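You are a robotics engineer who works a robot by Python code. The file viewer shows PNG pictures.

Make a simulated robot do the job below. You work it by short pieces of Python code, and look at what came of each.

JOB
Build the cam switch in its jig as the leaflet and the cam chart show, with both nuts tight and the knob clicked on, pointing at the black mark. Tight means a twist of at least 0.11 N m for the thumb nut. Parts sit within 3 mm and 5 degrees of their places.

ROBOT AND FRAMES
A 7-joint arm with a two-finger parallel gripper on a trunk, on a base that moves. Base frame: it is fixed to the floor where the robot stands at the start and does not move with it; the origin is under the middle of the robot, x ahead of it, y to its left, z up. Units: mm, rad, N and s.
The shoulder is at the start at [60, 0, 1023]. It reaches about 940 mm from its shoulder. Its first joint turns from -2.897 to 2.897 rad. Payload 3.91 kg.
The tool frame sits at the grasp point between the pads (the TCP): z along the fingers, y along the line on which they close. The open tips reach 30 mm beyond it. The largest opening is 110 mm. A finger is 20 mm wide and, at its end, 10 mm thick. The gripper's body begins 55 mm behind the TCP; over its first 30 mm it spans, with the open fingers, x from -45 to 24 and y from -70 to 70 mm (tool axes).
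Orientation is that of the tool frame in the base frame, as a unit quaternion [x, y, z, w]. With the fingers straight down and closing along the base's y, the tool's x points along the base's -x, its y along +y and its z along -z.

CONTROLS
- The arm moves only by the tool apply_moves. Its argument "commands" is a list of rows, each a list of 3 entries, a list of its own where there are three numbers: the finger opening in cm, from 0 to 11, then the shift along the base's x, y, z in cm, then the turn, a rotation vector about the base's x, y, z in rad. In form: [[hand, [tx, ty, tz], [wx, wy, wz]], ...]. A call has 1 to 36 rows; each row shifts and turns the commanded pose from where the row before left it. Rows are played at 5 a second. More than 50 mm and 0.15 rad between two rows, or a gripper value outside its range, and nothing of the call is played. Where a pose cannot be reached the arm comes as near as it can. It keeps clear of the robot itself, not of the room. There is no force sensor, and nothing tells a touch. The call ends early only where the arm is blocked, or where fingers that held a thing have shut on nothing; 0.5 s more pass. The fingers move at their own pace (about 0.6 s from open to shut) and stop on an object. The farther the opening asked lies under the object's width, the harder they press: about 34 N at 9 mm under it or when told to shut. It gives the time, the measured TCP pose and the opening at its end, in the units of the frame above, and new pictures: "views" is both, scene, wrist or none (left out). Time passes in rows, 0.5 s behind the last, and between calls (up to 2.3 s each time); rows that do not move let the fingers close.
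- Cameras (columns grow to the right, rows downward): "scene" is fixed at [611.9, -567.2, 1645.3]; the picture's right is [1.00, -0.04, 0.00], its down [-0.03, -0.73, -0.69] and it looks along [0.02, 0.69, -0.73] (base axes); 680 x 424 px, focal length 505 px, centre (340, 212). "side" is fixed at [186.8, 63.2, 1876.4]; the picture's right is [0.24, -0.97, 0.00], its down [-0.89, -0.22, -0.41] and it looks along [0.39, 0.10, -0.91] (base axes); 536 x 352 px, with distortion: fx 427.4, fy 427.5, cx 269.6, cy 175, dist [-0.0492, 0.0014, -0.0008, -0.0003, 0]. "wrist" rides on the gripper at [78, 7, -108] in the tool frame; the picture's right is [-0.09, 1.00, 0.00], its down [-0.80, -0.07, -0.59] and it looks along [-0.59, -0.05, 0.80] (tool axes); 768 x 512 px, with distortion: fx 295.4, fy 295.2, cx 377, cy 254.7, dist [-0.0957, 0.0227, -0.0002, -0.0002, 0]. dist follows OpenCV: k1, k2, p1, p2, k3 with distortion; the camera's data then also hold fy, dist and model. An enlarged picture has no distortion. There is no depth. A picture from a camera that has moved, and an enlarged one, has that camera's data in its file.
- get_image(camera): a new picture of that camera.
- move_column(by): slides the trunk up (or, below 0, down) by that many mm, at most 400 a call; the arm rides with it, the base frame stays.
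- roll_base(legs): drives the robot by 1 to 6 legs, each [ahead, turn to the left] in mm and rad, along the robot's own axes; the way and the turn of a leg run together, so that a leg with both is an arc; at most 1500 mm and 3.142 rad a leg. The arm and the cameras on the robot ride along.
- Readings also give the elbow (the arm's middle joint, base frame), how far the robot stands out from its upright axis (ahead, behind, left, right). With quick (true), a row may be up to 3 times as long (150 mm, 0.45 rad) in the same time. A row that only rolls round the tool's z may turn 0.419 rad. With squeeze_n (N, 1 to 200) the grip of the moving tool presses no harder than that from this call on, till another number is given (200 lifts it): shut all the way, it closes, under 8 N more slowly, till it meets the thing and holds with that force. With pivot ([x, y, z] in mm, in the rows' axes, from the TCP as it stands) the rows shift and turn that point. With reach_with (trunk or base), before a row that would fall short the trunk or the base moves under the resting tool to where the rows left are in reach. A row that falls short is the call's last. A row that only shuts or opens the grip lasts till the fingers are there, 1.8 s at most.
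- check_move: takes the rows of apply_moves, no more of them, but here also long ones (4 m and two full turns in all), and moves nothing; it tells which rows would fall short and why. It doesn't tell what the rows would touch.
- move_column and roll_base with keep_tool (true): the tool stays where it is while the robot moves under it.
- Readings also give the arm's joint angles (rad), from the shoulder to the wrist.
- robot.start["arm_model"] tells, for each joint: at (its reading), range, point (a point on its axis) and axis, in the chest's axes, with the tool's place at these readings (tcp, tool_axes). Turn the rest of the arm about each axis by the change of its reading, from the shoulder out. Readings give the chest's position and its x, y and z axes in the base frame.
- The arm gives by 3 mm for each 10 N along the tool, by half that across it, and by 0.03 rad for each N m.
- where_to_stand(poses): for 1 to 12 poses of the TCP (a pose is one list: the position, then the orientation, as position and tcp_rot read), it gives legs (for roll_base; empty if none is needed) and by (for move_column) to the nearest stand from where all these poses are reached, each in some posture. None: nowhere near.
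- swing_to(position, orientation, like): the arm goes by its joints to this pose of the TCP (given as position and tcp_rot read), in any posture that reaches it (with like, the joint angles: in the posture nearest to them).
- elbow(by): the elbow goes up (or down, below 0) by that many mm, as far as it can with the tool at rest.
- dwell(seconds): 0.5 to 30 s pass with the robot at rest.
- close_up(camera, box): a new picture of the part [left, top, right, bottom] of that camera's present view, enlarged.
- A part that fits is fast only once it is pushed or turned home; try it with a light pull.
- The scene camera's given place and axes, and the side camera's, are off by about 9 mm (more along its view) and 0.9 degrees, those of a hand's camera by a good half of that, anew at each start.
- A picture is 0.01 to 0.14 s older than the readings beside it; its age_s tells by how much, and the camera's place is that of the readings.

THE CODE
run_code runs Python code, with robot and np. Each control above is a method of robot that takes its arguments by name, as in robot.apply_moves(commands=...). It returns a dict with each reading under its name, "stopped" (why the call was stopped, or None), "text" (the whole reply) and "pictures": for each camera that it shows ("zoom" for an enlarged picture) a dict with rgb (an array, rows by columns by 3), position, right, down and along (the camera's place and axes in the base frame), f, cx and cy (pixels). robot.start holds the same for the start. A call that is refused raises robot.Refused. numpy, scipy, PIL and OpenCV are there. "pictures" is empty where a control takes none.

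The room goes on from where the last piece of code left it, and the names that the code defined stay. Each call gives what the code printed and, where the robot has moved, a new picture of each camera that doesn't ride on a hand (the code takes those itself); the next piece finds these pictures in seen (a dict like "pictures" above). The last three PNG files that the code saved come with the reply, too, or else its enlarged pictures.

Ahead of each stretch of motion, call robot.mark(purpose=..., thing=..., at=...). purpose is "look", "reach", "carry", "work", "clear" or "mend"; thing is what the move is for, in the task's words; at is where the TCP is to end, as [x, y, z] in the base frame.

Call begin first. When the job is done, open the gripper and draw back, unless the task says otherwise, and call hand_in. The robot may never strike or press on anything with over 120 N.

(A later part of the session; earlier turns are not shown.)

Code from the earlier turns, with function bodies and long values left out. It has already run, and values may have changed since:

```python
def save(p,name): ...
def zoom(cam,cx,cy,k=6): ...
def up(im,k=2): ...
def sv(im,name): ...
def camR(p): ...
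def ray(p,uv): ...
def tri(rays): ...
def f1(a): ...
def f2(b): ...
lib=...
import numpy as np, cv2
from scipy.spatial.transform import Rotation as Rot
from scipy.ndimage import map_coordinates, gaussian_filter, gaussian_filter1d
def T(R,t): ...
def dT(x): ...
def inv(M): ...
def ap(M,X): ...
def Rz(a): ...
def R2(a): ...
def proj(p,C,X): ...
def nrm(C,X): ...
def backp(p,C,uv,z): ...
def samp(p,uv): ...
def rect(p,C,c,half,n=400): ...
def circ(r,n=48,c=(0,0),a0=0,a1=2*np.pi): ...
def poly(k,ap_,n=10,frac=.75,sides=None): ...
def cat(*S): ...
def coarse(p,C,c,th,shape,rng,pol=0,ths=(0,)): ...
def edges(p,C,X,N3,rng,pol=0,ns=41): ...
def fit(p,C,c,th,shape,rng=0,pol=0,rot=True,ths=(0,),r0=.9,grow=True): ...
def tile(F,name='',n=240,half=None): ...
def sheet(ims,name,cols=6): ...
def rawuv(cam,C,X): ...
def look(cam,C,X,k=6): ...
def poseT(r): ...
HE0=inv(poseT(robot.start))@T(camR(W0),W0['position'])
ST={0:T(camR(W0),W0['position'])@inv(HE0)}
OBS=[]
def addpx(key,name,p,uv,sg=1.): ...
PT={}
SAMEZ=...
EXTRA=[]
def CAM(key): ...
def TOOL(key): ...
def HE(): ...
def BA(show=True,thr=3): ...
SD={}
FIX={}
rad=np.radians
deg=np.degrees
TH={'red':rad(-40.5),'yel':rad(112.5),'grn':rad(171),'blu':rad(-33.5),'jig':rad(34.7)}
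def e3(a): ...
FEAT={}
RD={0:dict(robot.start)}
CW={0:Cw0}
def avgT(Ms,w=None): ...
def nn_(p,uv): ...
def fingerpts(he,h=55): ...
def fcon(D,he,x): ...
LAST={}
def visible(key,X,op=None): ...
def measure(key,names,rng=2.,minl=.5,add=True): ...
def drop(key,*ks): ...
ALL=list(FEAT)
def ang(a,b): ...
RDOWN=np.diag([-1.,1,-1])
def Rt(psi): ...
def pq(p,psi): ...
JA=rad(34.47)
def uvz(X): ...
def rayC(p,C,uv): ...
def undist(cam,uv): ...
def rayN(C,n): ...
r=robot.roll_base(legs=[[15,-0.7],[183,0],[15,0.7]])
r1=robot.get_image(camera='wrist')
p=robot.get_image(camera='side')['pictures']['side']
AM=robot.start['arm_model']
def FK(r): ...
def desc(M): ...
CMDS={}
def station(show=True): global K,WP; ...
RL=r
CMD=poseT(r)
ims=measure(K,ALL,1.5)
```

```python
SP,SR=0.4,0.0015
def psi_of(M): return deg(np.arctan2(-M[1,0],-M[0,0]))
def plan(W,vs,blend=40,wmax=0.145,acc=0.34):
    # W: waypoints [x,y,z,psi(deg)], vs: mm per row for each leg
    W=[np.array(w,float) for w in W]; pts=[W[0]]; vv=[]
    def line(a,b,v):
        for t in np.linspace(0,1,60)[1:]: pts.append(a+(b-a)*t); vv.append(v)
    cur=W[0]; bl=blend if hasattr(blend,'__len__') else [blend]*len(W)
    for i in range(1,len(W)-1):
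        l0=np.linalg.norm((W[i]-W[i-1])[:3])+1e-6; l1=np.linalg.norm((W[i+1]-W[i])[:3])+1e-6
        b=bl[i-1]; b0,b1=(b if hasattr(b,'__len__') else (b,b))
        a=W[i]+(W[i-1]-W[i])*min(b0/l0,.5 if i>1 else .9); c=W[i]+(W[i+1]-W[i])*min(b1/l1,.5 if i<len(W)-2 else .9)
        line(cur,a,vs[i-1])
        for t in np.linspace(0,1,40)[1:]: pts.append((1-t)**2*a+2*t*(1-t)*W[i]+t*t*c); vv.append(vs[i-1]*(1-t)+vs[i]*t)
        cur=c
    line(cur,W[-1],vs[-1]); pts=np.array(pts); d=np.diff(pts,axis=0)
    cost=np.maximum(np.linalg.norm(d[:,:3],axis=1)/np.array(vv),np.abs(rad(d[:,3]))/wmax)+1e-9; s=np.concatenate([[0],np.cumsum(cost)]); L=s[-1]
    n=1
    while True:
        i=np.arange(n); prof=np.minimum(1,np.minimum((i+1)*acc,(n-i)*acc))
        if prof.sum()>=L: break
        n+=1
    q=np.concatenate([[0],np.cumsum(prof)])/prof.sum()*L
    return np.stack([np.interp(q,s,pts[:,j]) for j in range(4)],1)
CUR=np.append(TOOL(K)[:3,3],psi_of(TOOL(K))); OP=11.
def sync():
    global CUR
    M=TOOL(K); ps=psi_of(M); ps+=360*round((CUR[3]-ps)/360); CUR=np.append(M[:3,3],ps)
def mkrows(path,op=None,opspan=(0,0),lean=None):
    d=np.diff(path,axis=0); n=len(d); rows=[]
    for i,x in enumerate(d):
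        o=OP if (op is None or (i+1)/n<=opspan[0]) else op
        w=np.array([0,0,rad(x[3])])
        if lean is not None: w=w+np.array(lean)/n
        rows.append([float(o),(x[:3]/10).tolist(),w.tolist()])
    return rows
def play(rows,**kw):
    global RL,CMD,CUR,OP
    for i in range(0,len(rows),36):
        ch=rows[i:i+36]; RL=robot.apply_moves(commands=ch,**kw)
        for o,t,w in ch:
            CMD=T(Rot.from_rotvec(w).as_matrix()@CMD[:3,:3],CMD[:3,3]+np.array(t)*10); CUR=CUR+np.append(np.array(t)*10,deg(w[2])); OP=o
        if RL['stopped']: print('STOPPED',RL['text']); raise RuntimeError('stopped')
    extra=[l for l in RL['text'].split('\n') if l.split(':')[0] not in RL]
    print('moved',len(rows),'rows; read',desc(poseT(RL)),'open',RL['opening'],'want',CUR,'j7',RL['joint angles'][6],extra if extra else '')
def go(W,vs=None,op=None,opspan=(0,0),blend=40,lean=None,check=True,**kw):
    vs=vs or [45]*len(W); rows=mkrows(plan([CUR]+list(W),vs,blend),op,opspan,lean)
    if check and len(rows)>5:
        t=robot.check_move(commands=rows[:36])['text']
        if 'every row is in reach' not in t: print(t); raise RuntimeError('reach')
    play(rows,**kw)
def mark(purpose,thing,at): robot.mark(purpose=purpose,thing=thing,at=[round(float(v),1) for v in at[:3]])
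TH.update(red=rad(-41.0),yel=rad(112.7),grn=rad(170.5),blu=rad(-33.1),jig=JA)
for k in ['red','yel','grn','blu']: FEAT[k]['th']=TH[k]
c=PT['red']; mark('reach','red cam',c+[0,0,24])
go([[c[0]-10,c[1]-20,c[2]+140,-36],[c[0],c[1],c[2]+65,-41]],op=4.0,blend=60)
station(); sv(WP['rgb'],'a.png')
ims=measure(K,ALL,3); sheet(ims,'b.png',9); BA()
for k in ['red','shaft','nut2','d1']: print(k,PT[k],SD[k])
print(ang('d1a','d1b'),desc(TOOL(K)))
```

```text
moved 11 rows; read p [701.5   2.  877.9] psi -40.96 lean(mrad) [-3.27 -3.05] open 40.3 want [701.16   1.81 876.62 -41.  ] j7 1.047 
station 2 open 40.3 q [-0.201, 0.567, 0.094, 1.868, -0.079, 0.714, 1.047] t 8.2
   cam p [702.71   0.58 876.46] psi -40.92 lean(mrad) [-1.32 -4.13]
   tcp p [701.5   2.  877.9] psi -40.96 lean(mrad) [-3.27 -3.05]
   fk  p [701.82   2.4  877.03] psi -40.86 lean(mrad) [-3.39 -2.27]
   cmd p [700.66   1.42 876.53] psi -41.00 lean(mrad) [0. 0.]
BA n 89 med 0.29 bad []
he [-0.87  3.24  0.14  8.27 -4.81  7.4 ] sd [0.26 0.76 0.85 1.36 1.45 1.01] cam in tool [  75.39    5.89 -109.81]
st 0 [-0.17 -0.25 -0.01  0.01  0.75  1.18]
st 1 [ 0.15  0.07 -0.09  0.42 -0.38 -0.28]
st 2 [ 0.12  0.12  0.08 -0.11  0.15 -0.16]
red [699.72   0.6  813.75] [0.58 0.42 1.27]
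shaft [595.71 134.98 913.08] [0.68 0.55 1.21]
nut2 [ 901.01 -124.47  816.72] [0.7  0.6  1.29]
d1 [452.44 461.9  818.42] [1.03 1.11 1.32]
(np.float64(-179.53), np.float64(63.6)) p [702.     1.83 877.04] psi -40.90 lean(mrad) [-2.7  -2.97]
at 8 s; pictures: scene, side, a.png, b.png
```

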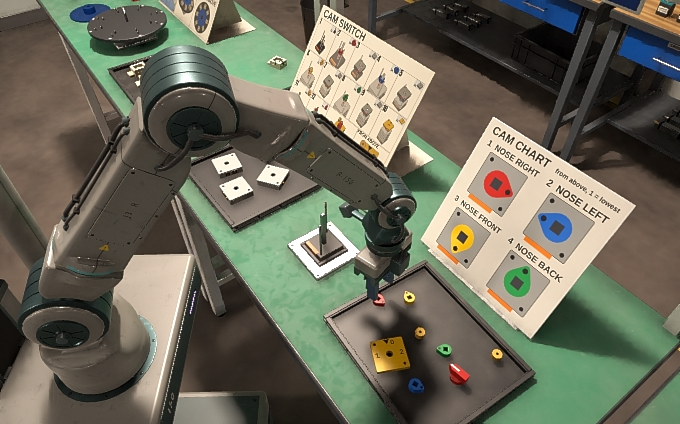

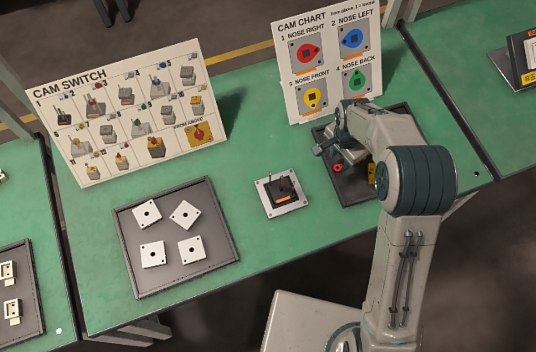

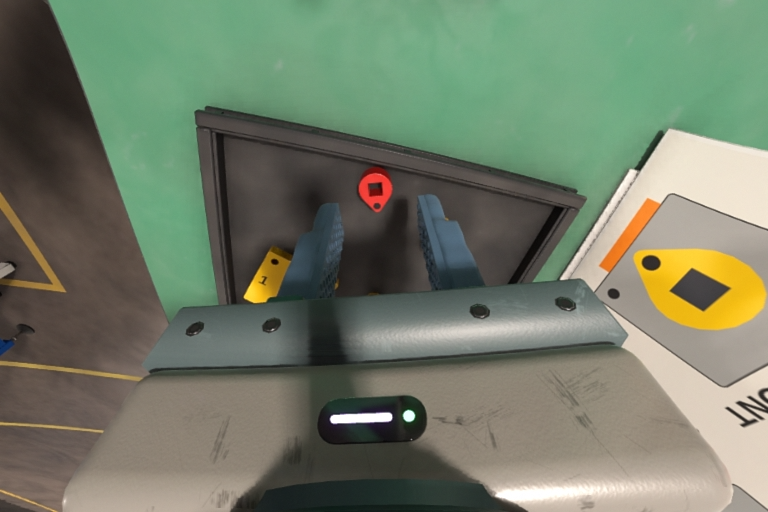

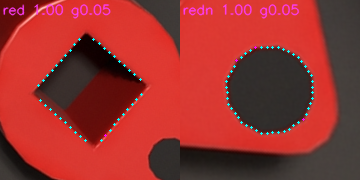

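```python
p=look('wrist',CAM(K),PT['red'],4); sv(up(p['rgb'],1.5),'a.png')
def draw3(im,p,C,X,col=(0,255,255),k=1,closed=True):
    uv=proj(p,C,np.array(X,float))*k-.5
    cv2.polylines(im,[np.round(uv*16).astype(np.int32)],closed,col,1,cv2.LINE_AA,4)
ims=[]
for pp,C in ((p,CAM(K)),(FIX['side','red'],CAM('side')),(FIX['scene','red'],CAM('scene'))):
    im=np.ascontiguousarray((255*(rect(pp,C,PT['red'],50,600)/255)**.7).astype(np.uint8))
    for s in (1,-1):
        q=np.array([[10,20*s],[10,30*s],[-10,30*s],[-10,20*s]])@R2(TH['red']).T
        cv2.polylines(im,[np.round((q*[1,-1]+50)*6).astype(np.int32)],True,(0,255,255),1)
    ims.append(im)
sheet(ims,'b.png')
print(ap(inv(TOOL(K)),PT['red']),deg(LAST[K,'red']['th']))
```

```text
[ 0.91 -2.16 63.31] -41.24544505441585
at 8 s; pictures: a.png, b.png
```

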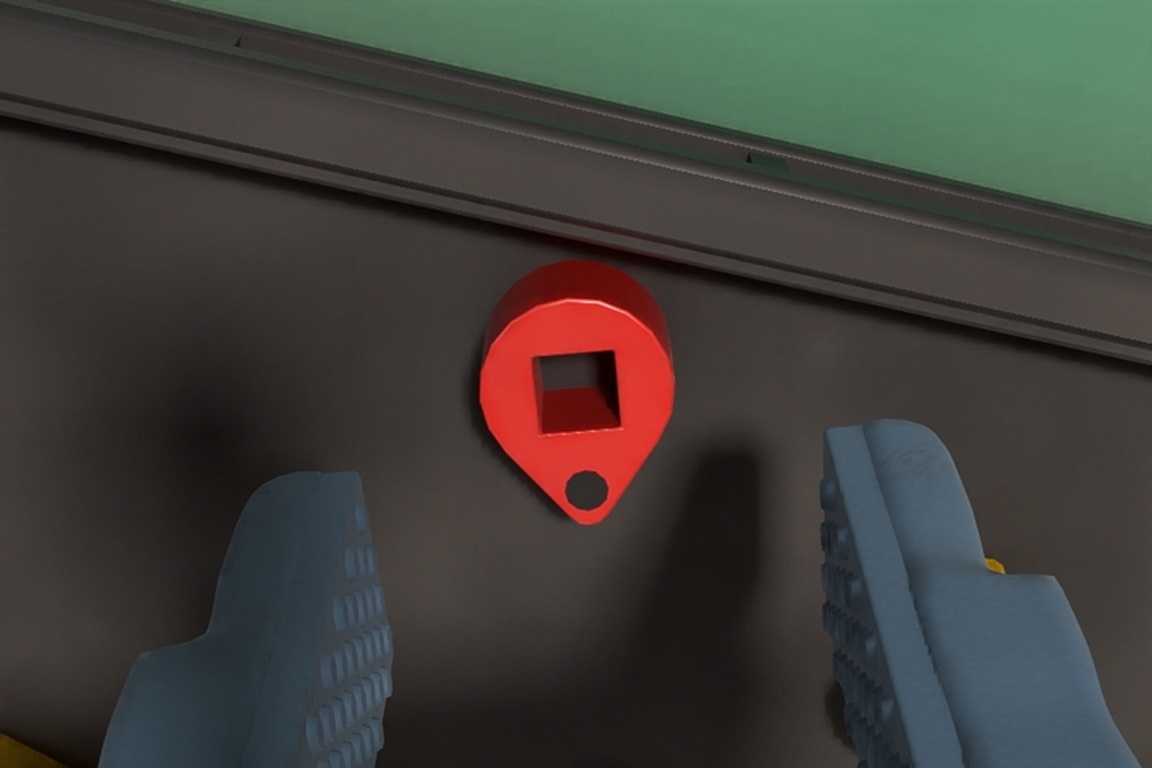

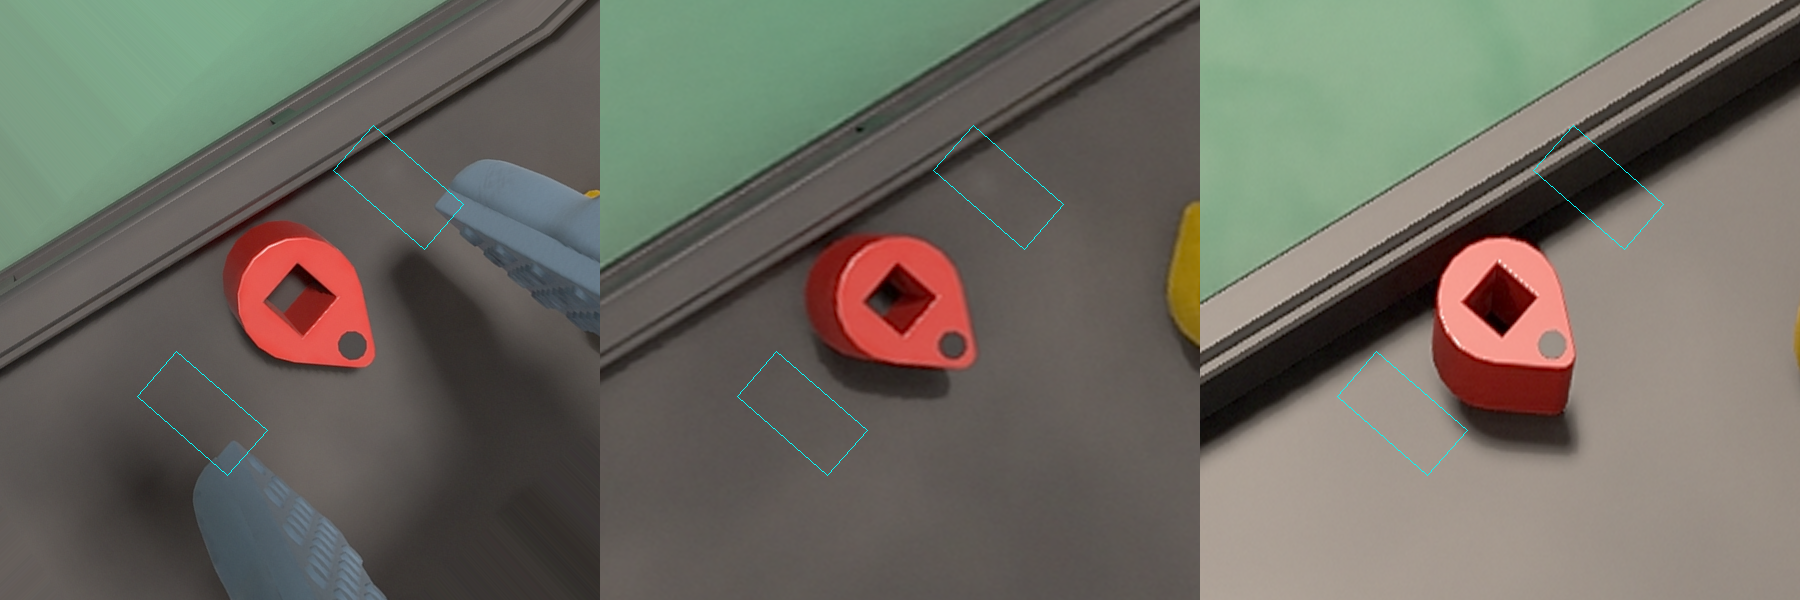

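```python
F=LAST[K,'red']; p=F['p']; C=CAM(K)
def rectr(p,C,c,th,half,n=400):
    g=((np.arange(n)+.5)/n*2-1)*half
    X=np.array(c,float)+g[None,:,None]*e3(th)-g[:,None,None]*e3(th+np.pi/2)
    return np.ascontiguousarray(np.clip(samp(p,proj(p,C,X)),0,255).astype(np.uint8))
aa=np.arange(50,311,1.); N3=np.array([e3(rad(-41.2+x)) for x in aa])
off,w=edges(p,C,PT['red']+10.6*N3,N3,.9)
for n in (16,18,20,22,24,28,32):
    m=(aa>60)&(aa<300); o=off-gaussian_filter1d(off,10); z=(o[m]*np.exp(1j*n*rad(aa[m]))).mean(); print(n,abs(z).round(4),deg(np.angle(z)).round(0))
print(10.6+off[[40,220]])
for h in (11,11.5,12,12.5,13):
    m=(aa>150)&(aa<210); o,w=edges(p,C,PT['red']-[0,0,h]+10.8*N3[m],N3[m],1.2); print(h,10.8+np.median(o))
sv(rectr(p,C,PT['red'],rad(-41.2),18,900),'a.png')
```

```text
16 0.0057 -141.0
18 0.0062 178.0
20 0.0243 -10.0
22 0.0087 162.0
24 0.0045 -31.0
28 0.0008 66.0
32 0.0017 13.0
[10.53 10.39]
11 10.571256847517706
11.5 10.403944530226301
12 10.233537775190385
12.5 10.075821846444
13 9.954873596796295
at 8 s; pictures: a.png
```

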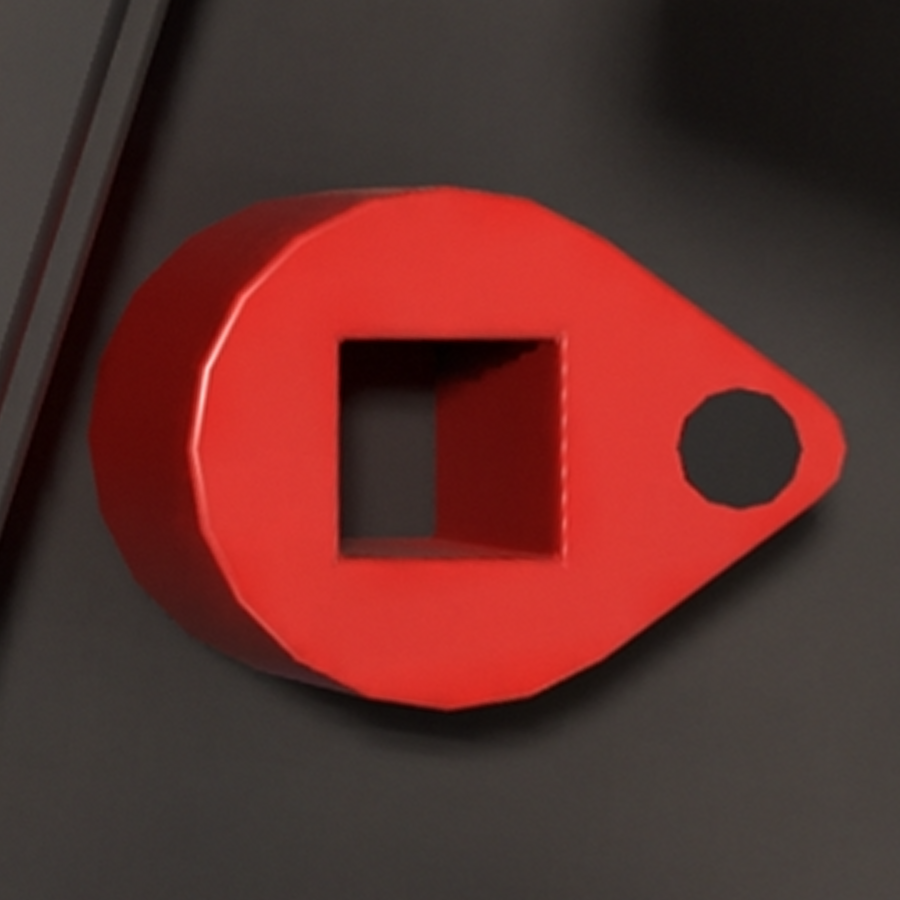

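```python
def dcon(D,he,x):
    out=[(np.linalg.norm(D[a]-D[b])-63.64)/.1 for a,b in [('d1a','d1b'),('d2a','d2b'),('d3a','d3b'),('d4a','d4b'),('ph1','ph2'),('rodB','rodF')]]
    out+=list(((D['rodB']+D['rodF'])/2-D['shaft'])[:2]/.1)
    return np.array(out)
EXTRA[:]=[fcon,dcon]; BA(False); sync()
c=PT['red']; mark('reach','red cam',c+[0,0,24])
go([[c[0],c[1],c[2]+40,-50.2],[c[0],c[1],c[2]+24,-50.2]],[14,9],op=3.0,blend=8)
station(); ims=measure(K,ALL,2); BA(); print(ap(inv(TOOL(K)),PT['red']),deg(LAST[K,'red']['th']),desc(TOOL(K)),PT['red'])
p=look('wrist',CAM(K),PT['red'],5); sv(up(p['rgb'],1.5),'a.png')
p=look('scene',CAM('scene'),PT['red'],6); sv(up(p['rgb'],1.5),'b.png')
```

```text
moved 6 rows; read p [700.4   0.3 836.6] psi -50.16 lean(mrad) [-1.69 -3.62] open 30.2 want [699.76   0.67 837.48 -50.2 ] j7 1.183 
station 3 open 30.2 q [-0.239, 0.635, 0.044, 1.892, -0.047, 0.62, 1.183] t 9.7
   cam p [699.41  -0.32 836.44] psi -50.33 lean(mrad) [-3.66 -4.72]
   tcp p [700.4   0.3 836.6] psi -50.16 lean(mrad) [-1.69 -3.62]
   fk  p [698.69   1.17 837.05] psi -50.22 lean(mrad) [-4.06 -2.45]
   cmd p [698.37   0.2  836.98] psi -50.29 lean(mrad) [0. 0.]
BA n 89 med 0.3 bad []
he [-0.88  3.15  0.07  8.3  -4.81  7.41] sd [0.25 0.74 0.84 1.34 1.44 1.01] cam in tool [  75.51    5.89 -109.81]
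st 0 [-0.13 -0.24 -0.01  0.02  0.81  1.15]
st 1 [ 0.16 -0.   -0.11  0.47 -0.43 -0.24]
st 2 [ 0.13  0.2   0.1  -0.18  0.16 -0.16]
[ 0.08  0.49 23.21] -52.30251082316306 p [699.5    0.38 836.7 ] psi -50.24 lean(mrad) [-3.14 -3.6 ] [699.76   0.67 813.48]
at 10 s; pictures: scene, side, a.png, b.png
```

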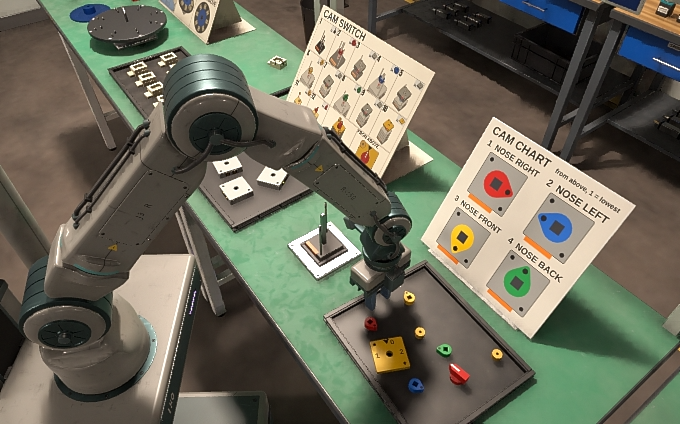

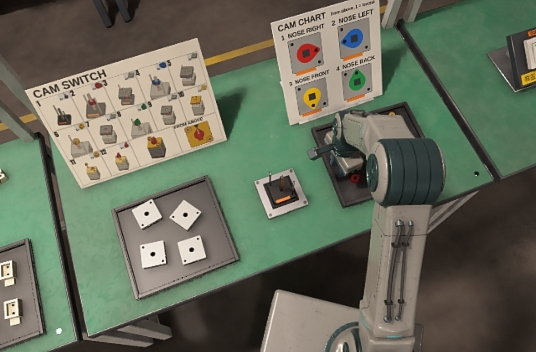

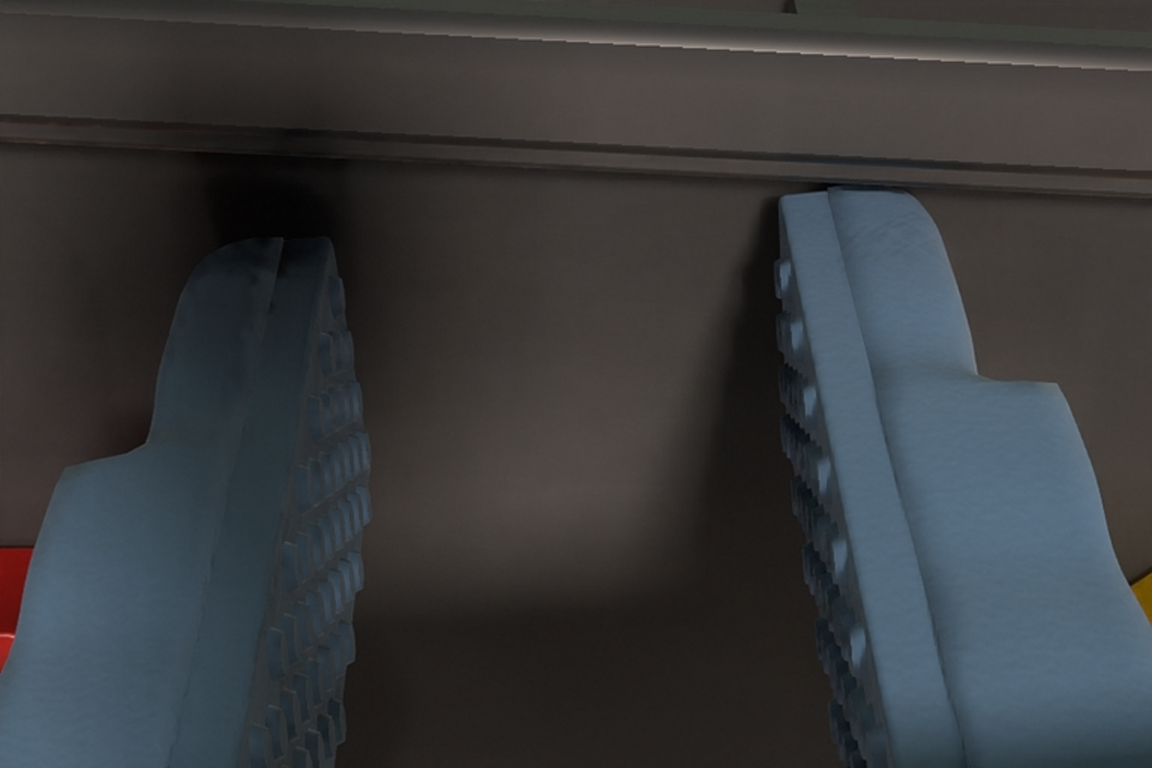

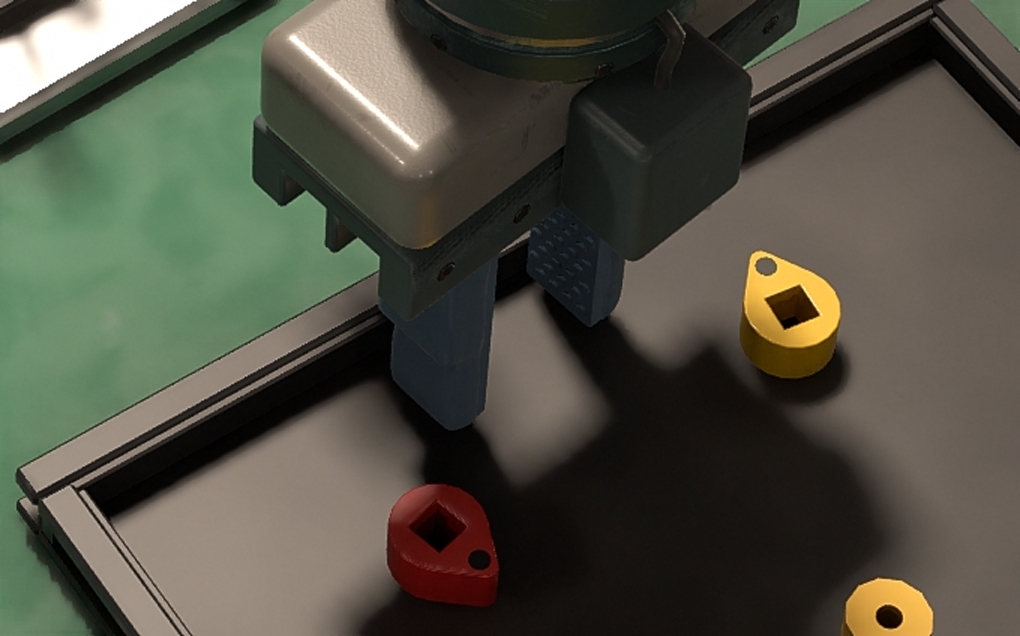

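```python
NV=[0]
def retire(*ks):
    NV[0]+=1
    for k in ks:
        n='%s_%d'%(k,NV[0]); OBS[:]=[(o[0],n if o[1]==k else o[1],o[2],o[3]) for o in OBS]; PT[n]=PT[k].copy()
        for g in SAMEZ:
            if k in g: g.append(n)
        for pr in PAIRS:
            if k in pr: pr[pr.index(k)]=n
PAIRS=[['d1a','d1b'],['d2a','d2b'],['d3a','d3b'],['d4a','d4b'],['ph1','ph2'],['rodB','rodF','shaft']]
def dcon(D,he,x):
    out=[]
    for pr in PAIRS:
        if all(k in D for k in pr):
            out.append((np.linalg.norm(D[pr[0]]-D[pr[1]])-63.64)/.1)
            if len(pr)>2: out+=list(((D[pr[0]]+D[pr[1]])/2-D[pr[2]])[:2]/.1)
    return np.array(out)
EXTRA[:]=[fcon,dcon]
drop(K,'red','redn'); retire('red','redn')
z0=PT['red'][2]
PT['red']=backp(p,CAM('scene'),np.array([438,527])/1.5,z0); PT['redn']=backp(p,CAM('scene'),np.array([479,560])/1.5,z0)
print(PT['red'],ang('red','redn'))
ims=measure('scene',['red','redn'],1)+measure('side',['red','redn'],1.5)
for cam in ('scene','side'):
    for k in ('red','redn'): print(cam,k,LAST[cam,k]['c'],deg(LAST[cam,k]['th']))
oth=[k for k in ALL if not k.startswith('red')]
ims+=measure('scene',oth,1.5,add=False); sheet(ims,'a.png',9)
print({k:(LAST['scene',k]['c']-PT[k])[:2].round(1).tolist() for k in oth})
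```

```text
[680.66 -50.71 813.48] (np.float64(-45.56), np.float64(11.33))
scene red [680.66 -50.7  813.48] -46.46951190108126
scene redn [688.71 -58.79 813.48] 0.0
side red [680.45 -50.75 813.48] -45.40169259077811
side redn [688.64 -59.01 813.48] 0.0
{'yel': [0.0, -0.0], 'yeln': [-0.0, 0.0], 'grn': [0.1, -0.1], 'grnn': [-0.0, -0.0], 'blu': [-0.0, -0.1], 'blun': [-0.1, 0.0], 'd1': [-0.7, 1.9], 'd1a': [-1.0, 1.0], 'd1b': [-0.0, 1.2], 'd2': [-0.0, 0.1], 'd2a': [0.7, 0.8], 'd2b': [-0.0, 0.0], 'd3': [-0.0, -0.0], 'd3a': [-0.7, 0.2], 'd3b': [0.0, -0.0], 'd4': [0.0, -0.0], 'd4a': [0.0, 0.0], 'd4b': [0.0, -0.0], 'plate': [-0.1, -0.1], 'ph1': [-0.0, -0.1], 'ph2': [0.0, -0.1], 'nut1': [0.0, -0.0], 'nut2': [-0.0, -0.0], 'bBL': [-0.0, -0.0], 'bBR': [0.0, 0.0], 'bFR': [-0.0, 0.1], 'bFL': [-0.1, 0.2], 'shaft': [0.0, -0.0], 'rodB': [0.0, -0.0], 'rodF': [0.0, -0.0]}
at 10 s; pictures: a.png
```

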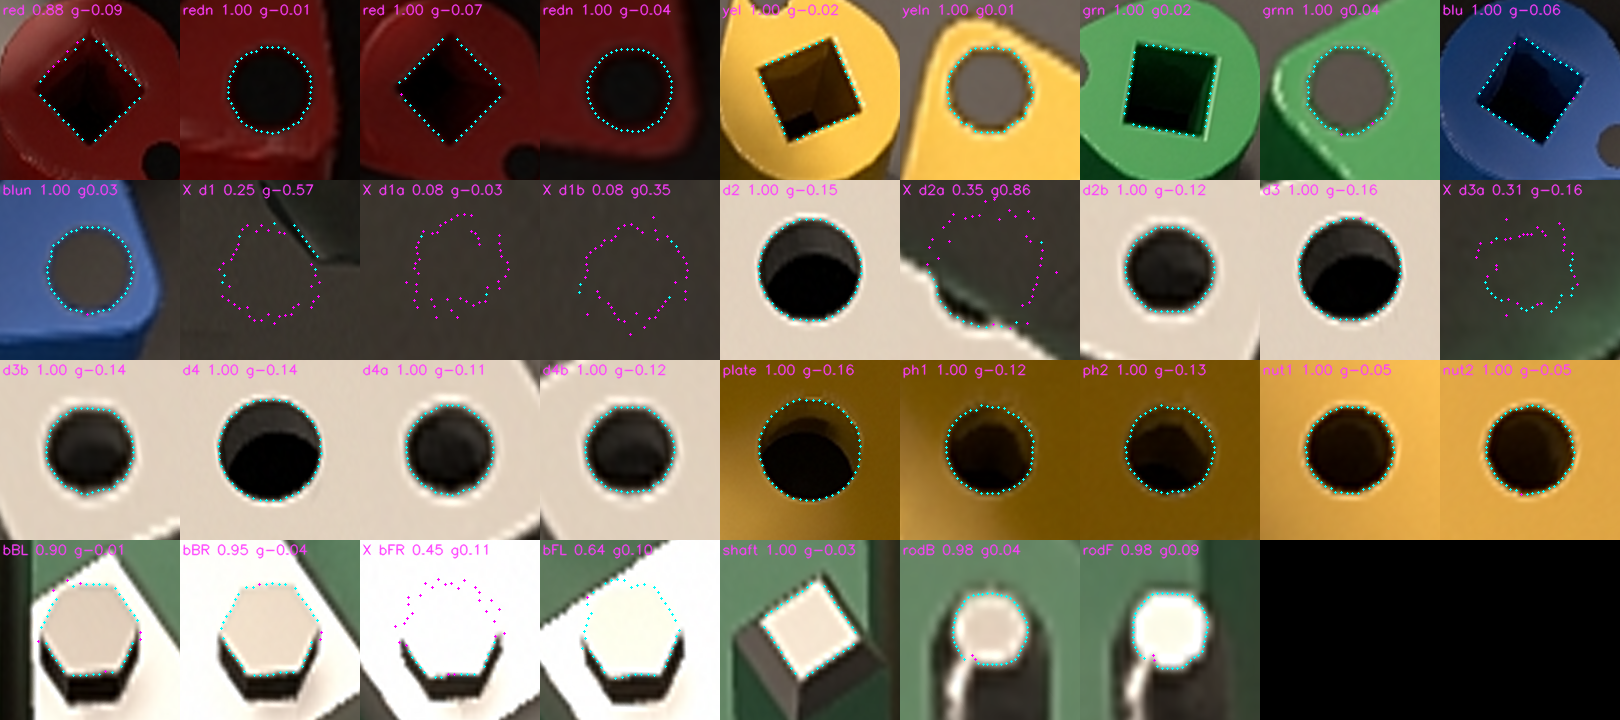

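```python
TH['red']=rad(-45.6); FEAT['red']['th']=TH['red']; BA(False); sync()
c=PT['red'].copy(); mark('mend','red cam',c+[0,0,24])
go([[CUR[0],CUR[1]-.5,c[2]+54,CUR[3]],[c[0],c[1],c[2]+56,-54.6],[c[0],c[1],c[2]+24,-54.6]],[18,25,10],op=3.4,opspan=(.3,1),blend=[(14,25),(25,16)],lean=[0.0033,-0.003,0])
station(); ims=measure(K,ALL,2); BA(); print(ap(inv(TOOL(K)),PT['red']),deg(LAST[K,'red']['th']),desc(TOOL(K)),PT['red'])
p=look('wrist',CAM(K),PT['red'],5); sv(up(p['rgb'],1.2),'a.png'); sheet(ims,'b.png')
```

```text
moved 9 rows; read p [678.5 -51.3 838.3] psi -54.77 lean(mrad) [ 1.78 -0.92] open 34.3 want [680.61 -50.73 837.49 -54.6 ] j7 1.141 
station 4 open 34.3 q [-0.161, 0.581, 0.017, 2.004, -0.019, 0.557, 1.141] t 11.9
   cam p [678.98 -52.42 836.6 ] psi -54.76 lean(mrad) [ 0.78 -2.53]
   tcp p [678.5 -51.3 838.3] psi -54.77 lean(mrad) [ 1.78 -0.92]
   fk  p [678.95 -50.76 837.22] psi -54.78 lean(mrad) [-0.24 -0.78]
   cmd p [679.48 -50.91 837.77] psi -54.66 lean(mrad) [3.1 3.2]
BA n 98 med 0.32 bad []
he [-0.99  2.93 -0.12  8.6  -4.37  7.44] sd [0.24 0.71 0.83 1.25 1.34 0.97] cam in tool [  75.81    5.81 -109.83]
st 1 [ 0.2  -0.04 -0.07  0.77 -0.45 -0.1 ]
st 2 [ 0.15 -0.12  0.09  0.1   0.18 -0.13]
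st 4 [ 0.06  0.41 -0.06 -1.16  0.06 -0.23]
[-0.13  1.13 23.98] -45.99516914976536 p [679.11 -51.21 837.43] psi -54.75 lean(mrad) [ 1.69 -0.69] [680.14 -50.68 813.45]
at 12 s; pictures: scene, side, a.png, b.png
```

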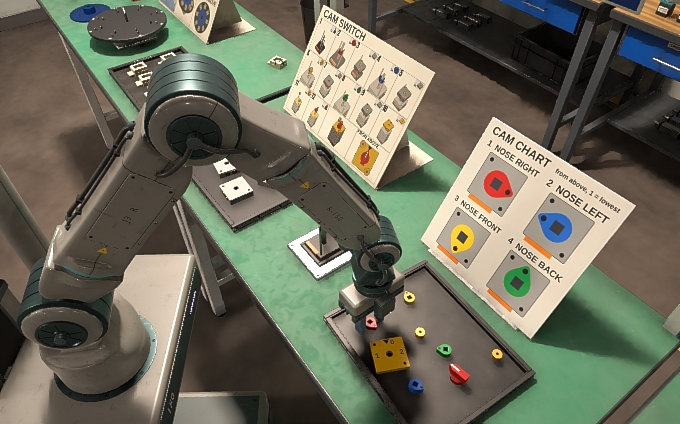

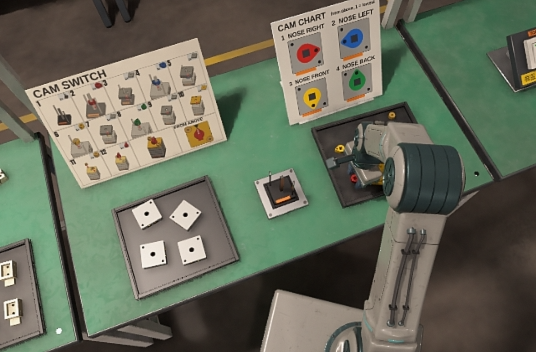

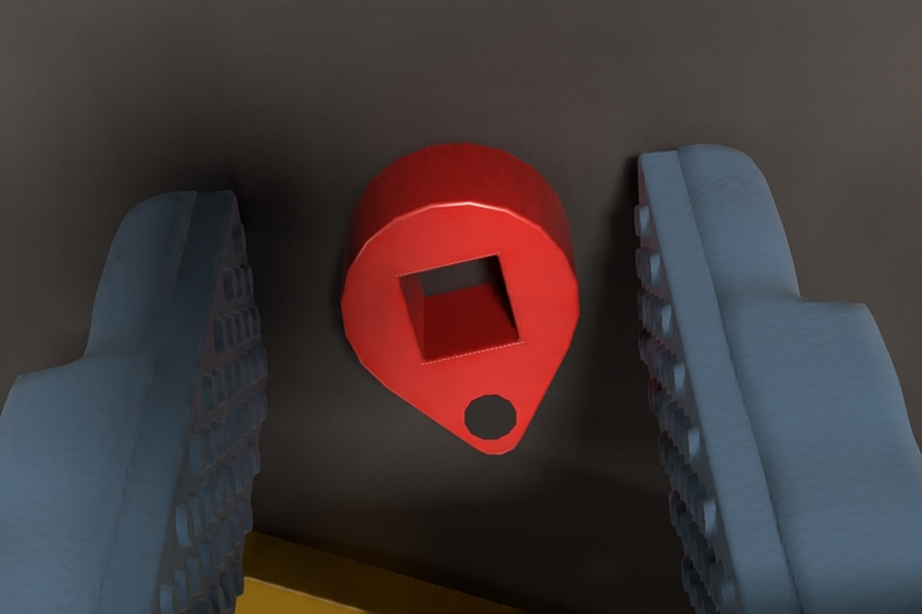

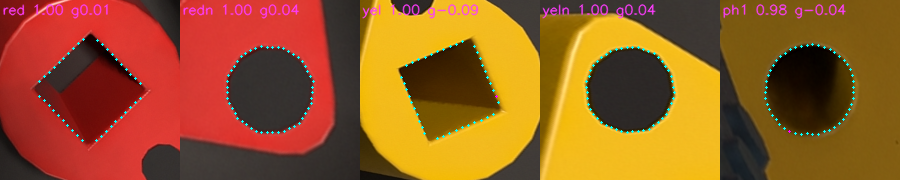

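```python
TD=T(RDOWN,[0,0,0])
def CH(): return TD@HE()          # camera in the level hand frame (x along psi, z up)
def HAND(k=None): return TOOL(K if k is None else k)@TD
def grip(n,op=0.): play([[op,[0,0,0],[0,0,0]]],squeeze_n=n)
def inhand_cam(z,th,c=(0,0),show='a.png'):
    C=CH(); X=np.array([c[0],c[1],z],float); p=look('wrist',C,X,6)
    F=fit(p,C,X,rad(th),poly(4,4.42,14),rng=2.5,ths=rad([-6,-3,0,3,6]),r0=.5)
    G=fit(p,C,F['c']+11.55*e3(F['th']),0,circ(2.4),rng=.6,rot=False,r0=.4); d=G['c']-F['c']
    print('in hand',F['c'],'th %.2f'%deg(F['th']),'g %.3f inl %.2f'%(F['g'],F['inl']),'dot %.2f %.2f'%(deg(np.arctan2(d[1],d[0])),np.linalg.norm(d)))
    if show: sv(np.hstack([p['rgb'],tile(F,'',512,18)]),show)
    return F
mark('reach','red cam',CUR); grip(20)
zh=ap(inv(HAND()),PT['red'])[2]; IH=inhand_cam(zh,9)
```

```text
moved 1 rows; read p [678.5 -51.2 838.3] psi -54.77 lean(mrad) [ 1.78 -0.92] open 20.1 want [680.61 -50.73 837.49 -54.6 ] j7 1.141 
in hand [  0.15  -0.15 -23.98] th 8.92 g 0.059 inl 1.00 dot 9.14 11.61
at 13 s; pictures: scene, side, a.png
```

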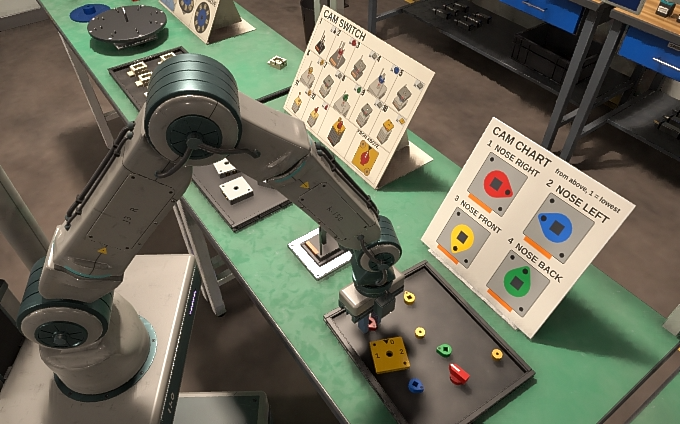

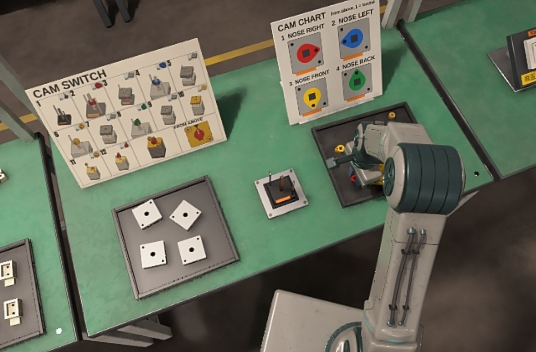

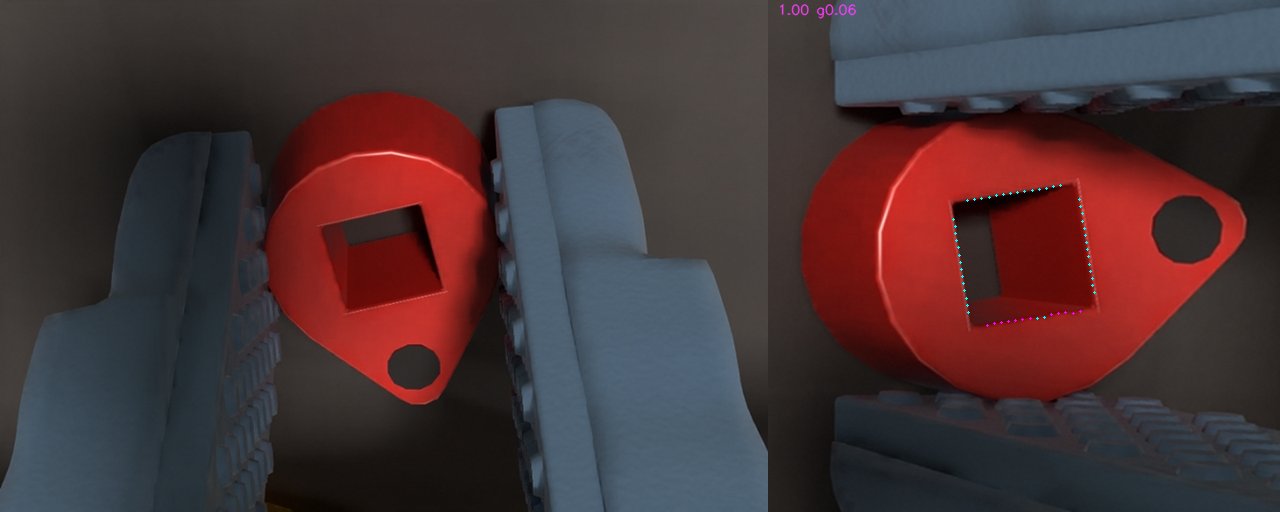

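```python
JF=['bBL','bBR','bFR','bFL','shaft','rodB','rodF']
def gone(*ks):
    for k in ks:
        if k in ALL: ALL.remove(k)
gone('red','redn'); sync()
JD=ang('rodF','rodB')[0]-45; print('jig',JD)
s=PT['shaft'].copy(); ps=JD-90-9.0; mark('carry','red cam',s+[0,0,-50])
go([[CUR[0],CUR[1],s[2]+85,-58],[s[0],s[1],s[2]+85,ps],[s[0],s[1],s[2]+68,ps]],[40,40,12],blend=[(110,80),(50,12)])
station(); sv(WP['rgb'],'c.png'); ims=measure(K,ALL,3); sheet(ims,'b.png',9); BA(); print(desc(TOOL(K)))
for k in JF: print(k,PT[k],SD[k])
IH=inhand_cam(zh,9)
```

```text
jig 34.400000000000006
moved 12 rows; read p [594.8 136.6 982.1] psi -64.33 lean(mrad) [7.21 0.19] open 20.1 want [595.21 135.09 980.88 -64.6 ] j7 1.785 
station 5 open 20.1 q [-0.555, 0.314, 0.091, 1.923, -0.042, 0.901, 1.785] t 15.5
   cam p [595.58 136.19 980.87] psi -64.41 lean(mrad) [ 6.55 -1.27]
   tcp p [594.8 136.6 982.1] psi -64.33 lean(mrad) [7.21 0.19]
   fk  p [595.94 136.85 981.17] psi -64.40 lean(mrad) [ 7.02 -0.86]
   cmd p [595.58 135.39 981.22] psi -64.50 lean(mrad) [3.61 2.62]
BA n 103 med 0.37 bad [((5, 'shaft'), 15.8), ((5, 'rodB'), 24.4)]
he [-0.91  3.23  0.02  9.64 -4.73  7.47] sd [0.2  0.69 0.82 1.14 1.15 0.92] cam in tool [  75.48    5.86 -109.9 ]
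st 2 [ 0.38  0.02  0.2  -0.02  0.39 -0.15]
st 4 [ 0.32  0.54  0.1  -0.83 -0.05 -0.84]
st 5 [-0.62 -0.11 -0.19 -0.33  1.05  2.34]
p [595.61 135.94 981.57] psi -64.51 lean(mrad) [6.77 0.44]
bBL [607.65 203.5  810.22] [0.45 0.38 1.04]
bBR [663.12 122.46 810.25] [0.4  0.35 1.04]
bFR [582.36  67.18 810.23] [0.38 0.31 1.04]
bFL [526.97 148.09 810.23] [0.43 0.36 1.04]
shaft [595.23 135.56 912.42] [0.42 0.36 1.03]
rodB [601.04 166.8  913.93] [0.44 0.37 1.03]
rodF [589.38 104.25 913.93] [0.41 0.36 1.03]
in hand [  0.36  -0.12 -23.98] th 8.90 g 0.053 inl 0.82 dot 8.86 11.59
at 15 s; pictures: scene, side, c.png, b.png, a.png
```

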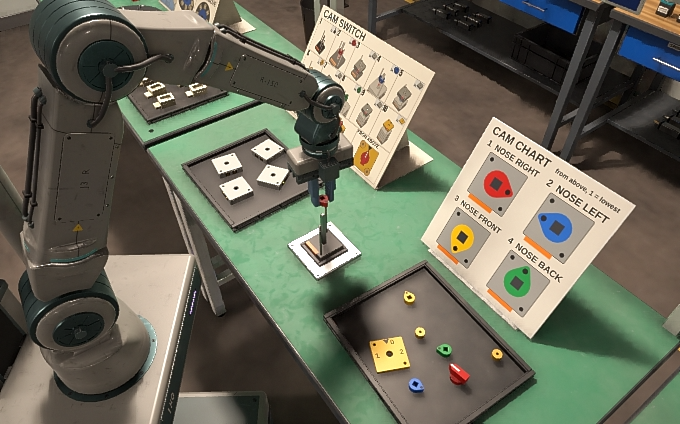

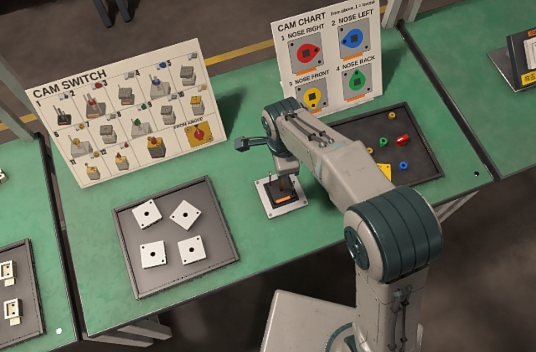

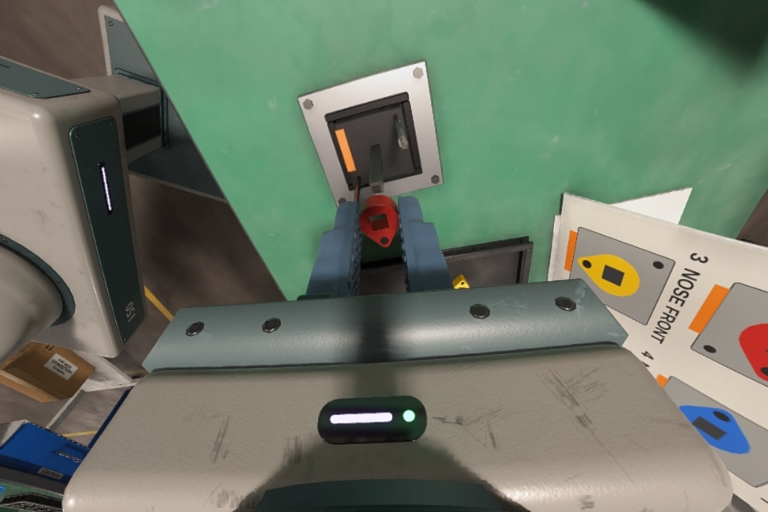

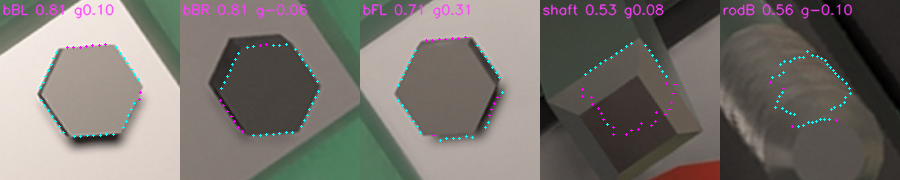

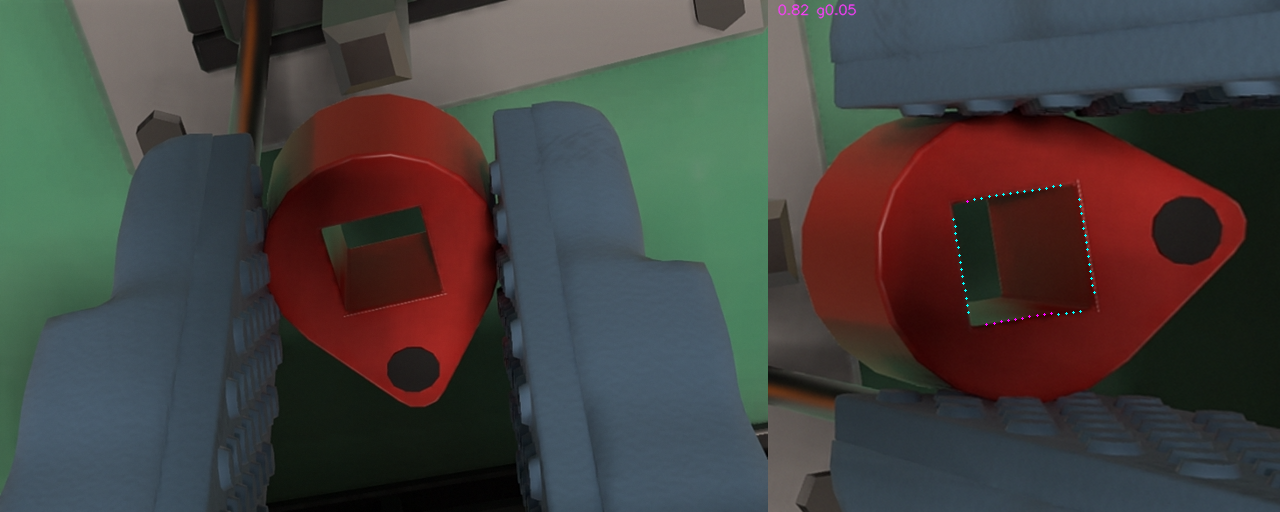

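```python
drop(K,'shaft','rodB','bFL')
for k in ('shaft','rodB','rodF'): FEAT[k]['pol']=0
exec(lib.replace("w=np.clip(b/12,0,1)*ok*(b>=a)*(b>=c)*(b>2)","w=np.clip(b/6,0,1)*ok*(b>=a)*(b>=c)*(b>1.2)"))
BA(False)
p=look('wrist',CAM(K),(PT['shaft']+PT['rodB'])/2,5); im=up(255*(p['rgb']/255)**.7,1.5)
for k in ('shaft','rodB'): draw3(im,p,CAM(K),PT[k]+np.c_[circ(1.5)[0],np.zeros(48)],k=1.5)
sv(im,'a.png')
ims=measure(K,['shaft'],2); BA(False); ims+=measure(K,JF,.6); sheet(ims,'b.png'); BA(); print(desc(TOOL(K)))
X=ap(HAND(),IH['c']); p=look('scene',CAM('scene'),X-[0,0,30],6); sv(up(p['rgb'],1.5),'c.png')
F=fit(p,CAM('scene'),X,rad(-55.5),poly(4,4.42),rng=2); print('pred',X,'scene',F['c'],deg(F['th']),F['inl'])
G=fit(p,CAM('scene'),X+11.6*e3(rad(-55.5)),0,circ(2.4),rng=2); print('dot',G['c']-11.6*e3(rad(-55.5)),G['inl'])
for k in JF: print(k,PT[k],SD[k])
print(deg(LAST[K,'shaft']['th']))
```

```text
BA n 103 med 0.37 bad []
he [-0.91  2.94 -0.09  8.42 -4.78  7.5 ] sd [0.2  0.68 0.82 1.08 1.13 0.87] cam in tool [  75.77    5.89 -109.81]
st 2 [ 0.28 -0.07  0.16  0.06  0.3  -0.15]
st 4 [ 0.21  0.44 -0.04 -1.05  0.12 -0.74]
st 5 [-0.31 -0.   -0.16  0.59 -0.55  2.22]
p [595.57 136.27 981.54] psi -64.51 lean(mrad) [ 6.64 -1.39]
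pred [595.78 135.86 957.57] scene [595.77 135.28 957.57] -55.19326033016395 0.975
dot [595.78 135.47 957.57] 0.9791666666666666
bBL [607.6  203.49 810.39] [0.44 0.38 1.03]
bBR [663.06 122.39 810.41] [0.38 0.35 1.03]
bFR [582.32  67.09 810.4 ] [0.37 0.31 1.03]
bFL [526.98 148.01 810.39] [0.41 0.35 1.03]
shaft [595.07 135.04 912.91] [0.39 0.34 1.01]
rodB [600.94 166.35 914.38] [0.41 0.35 1.02]
rodF [589.23 103.8  914.38] [0.38 0.34 1.02]
34.24338238973166
at 15 s; pictures: a.png, b.png, c.png
```

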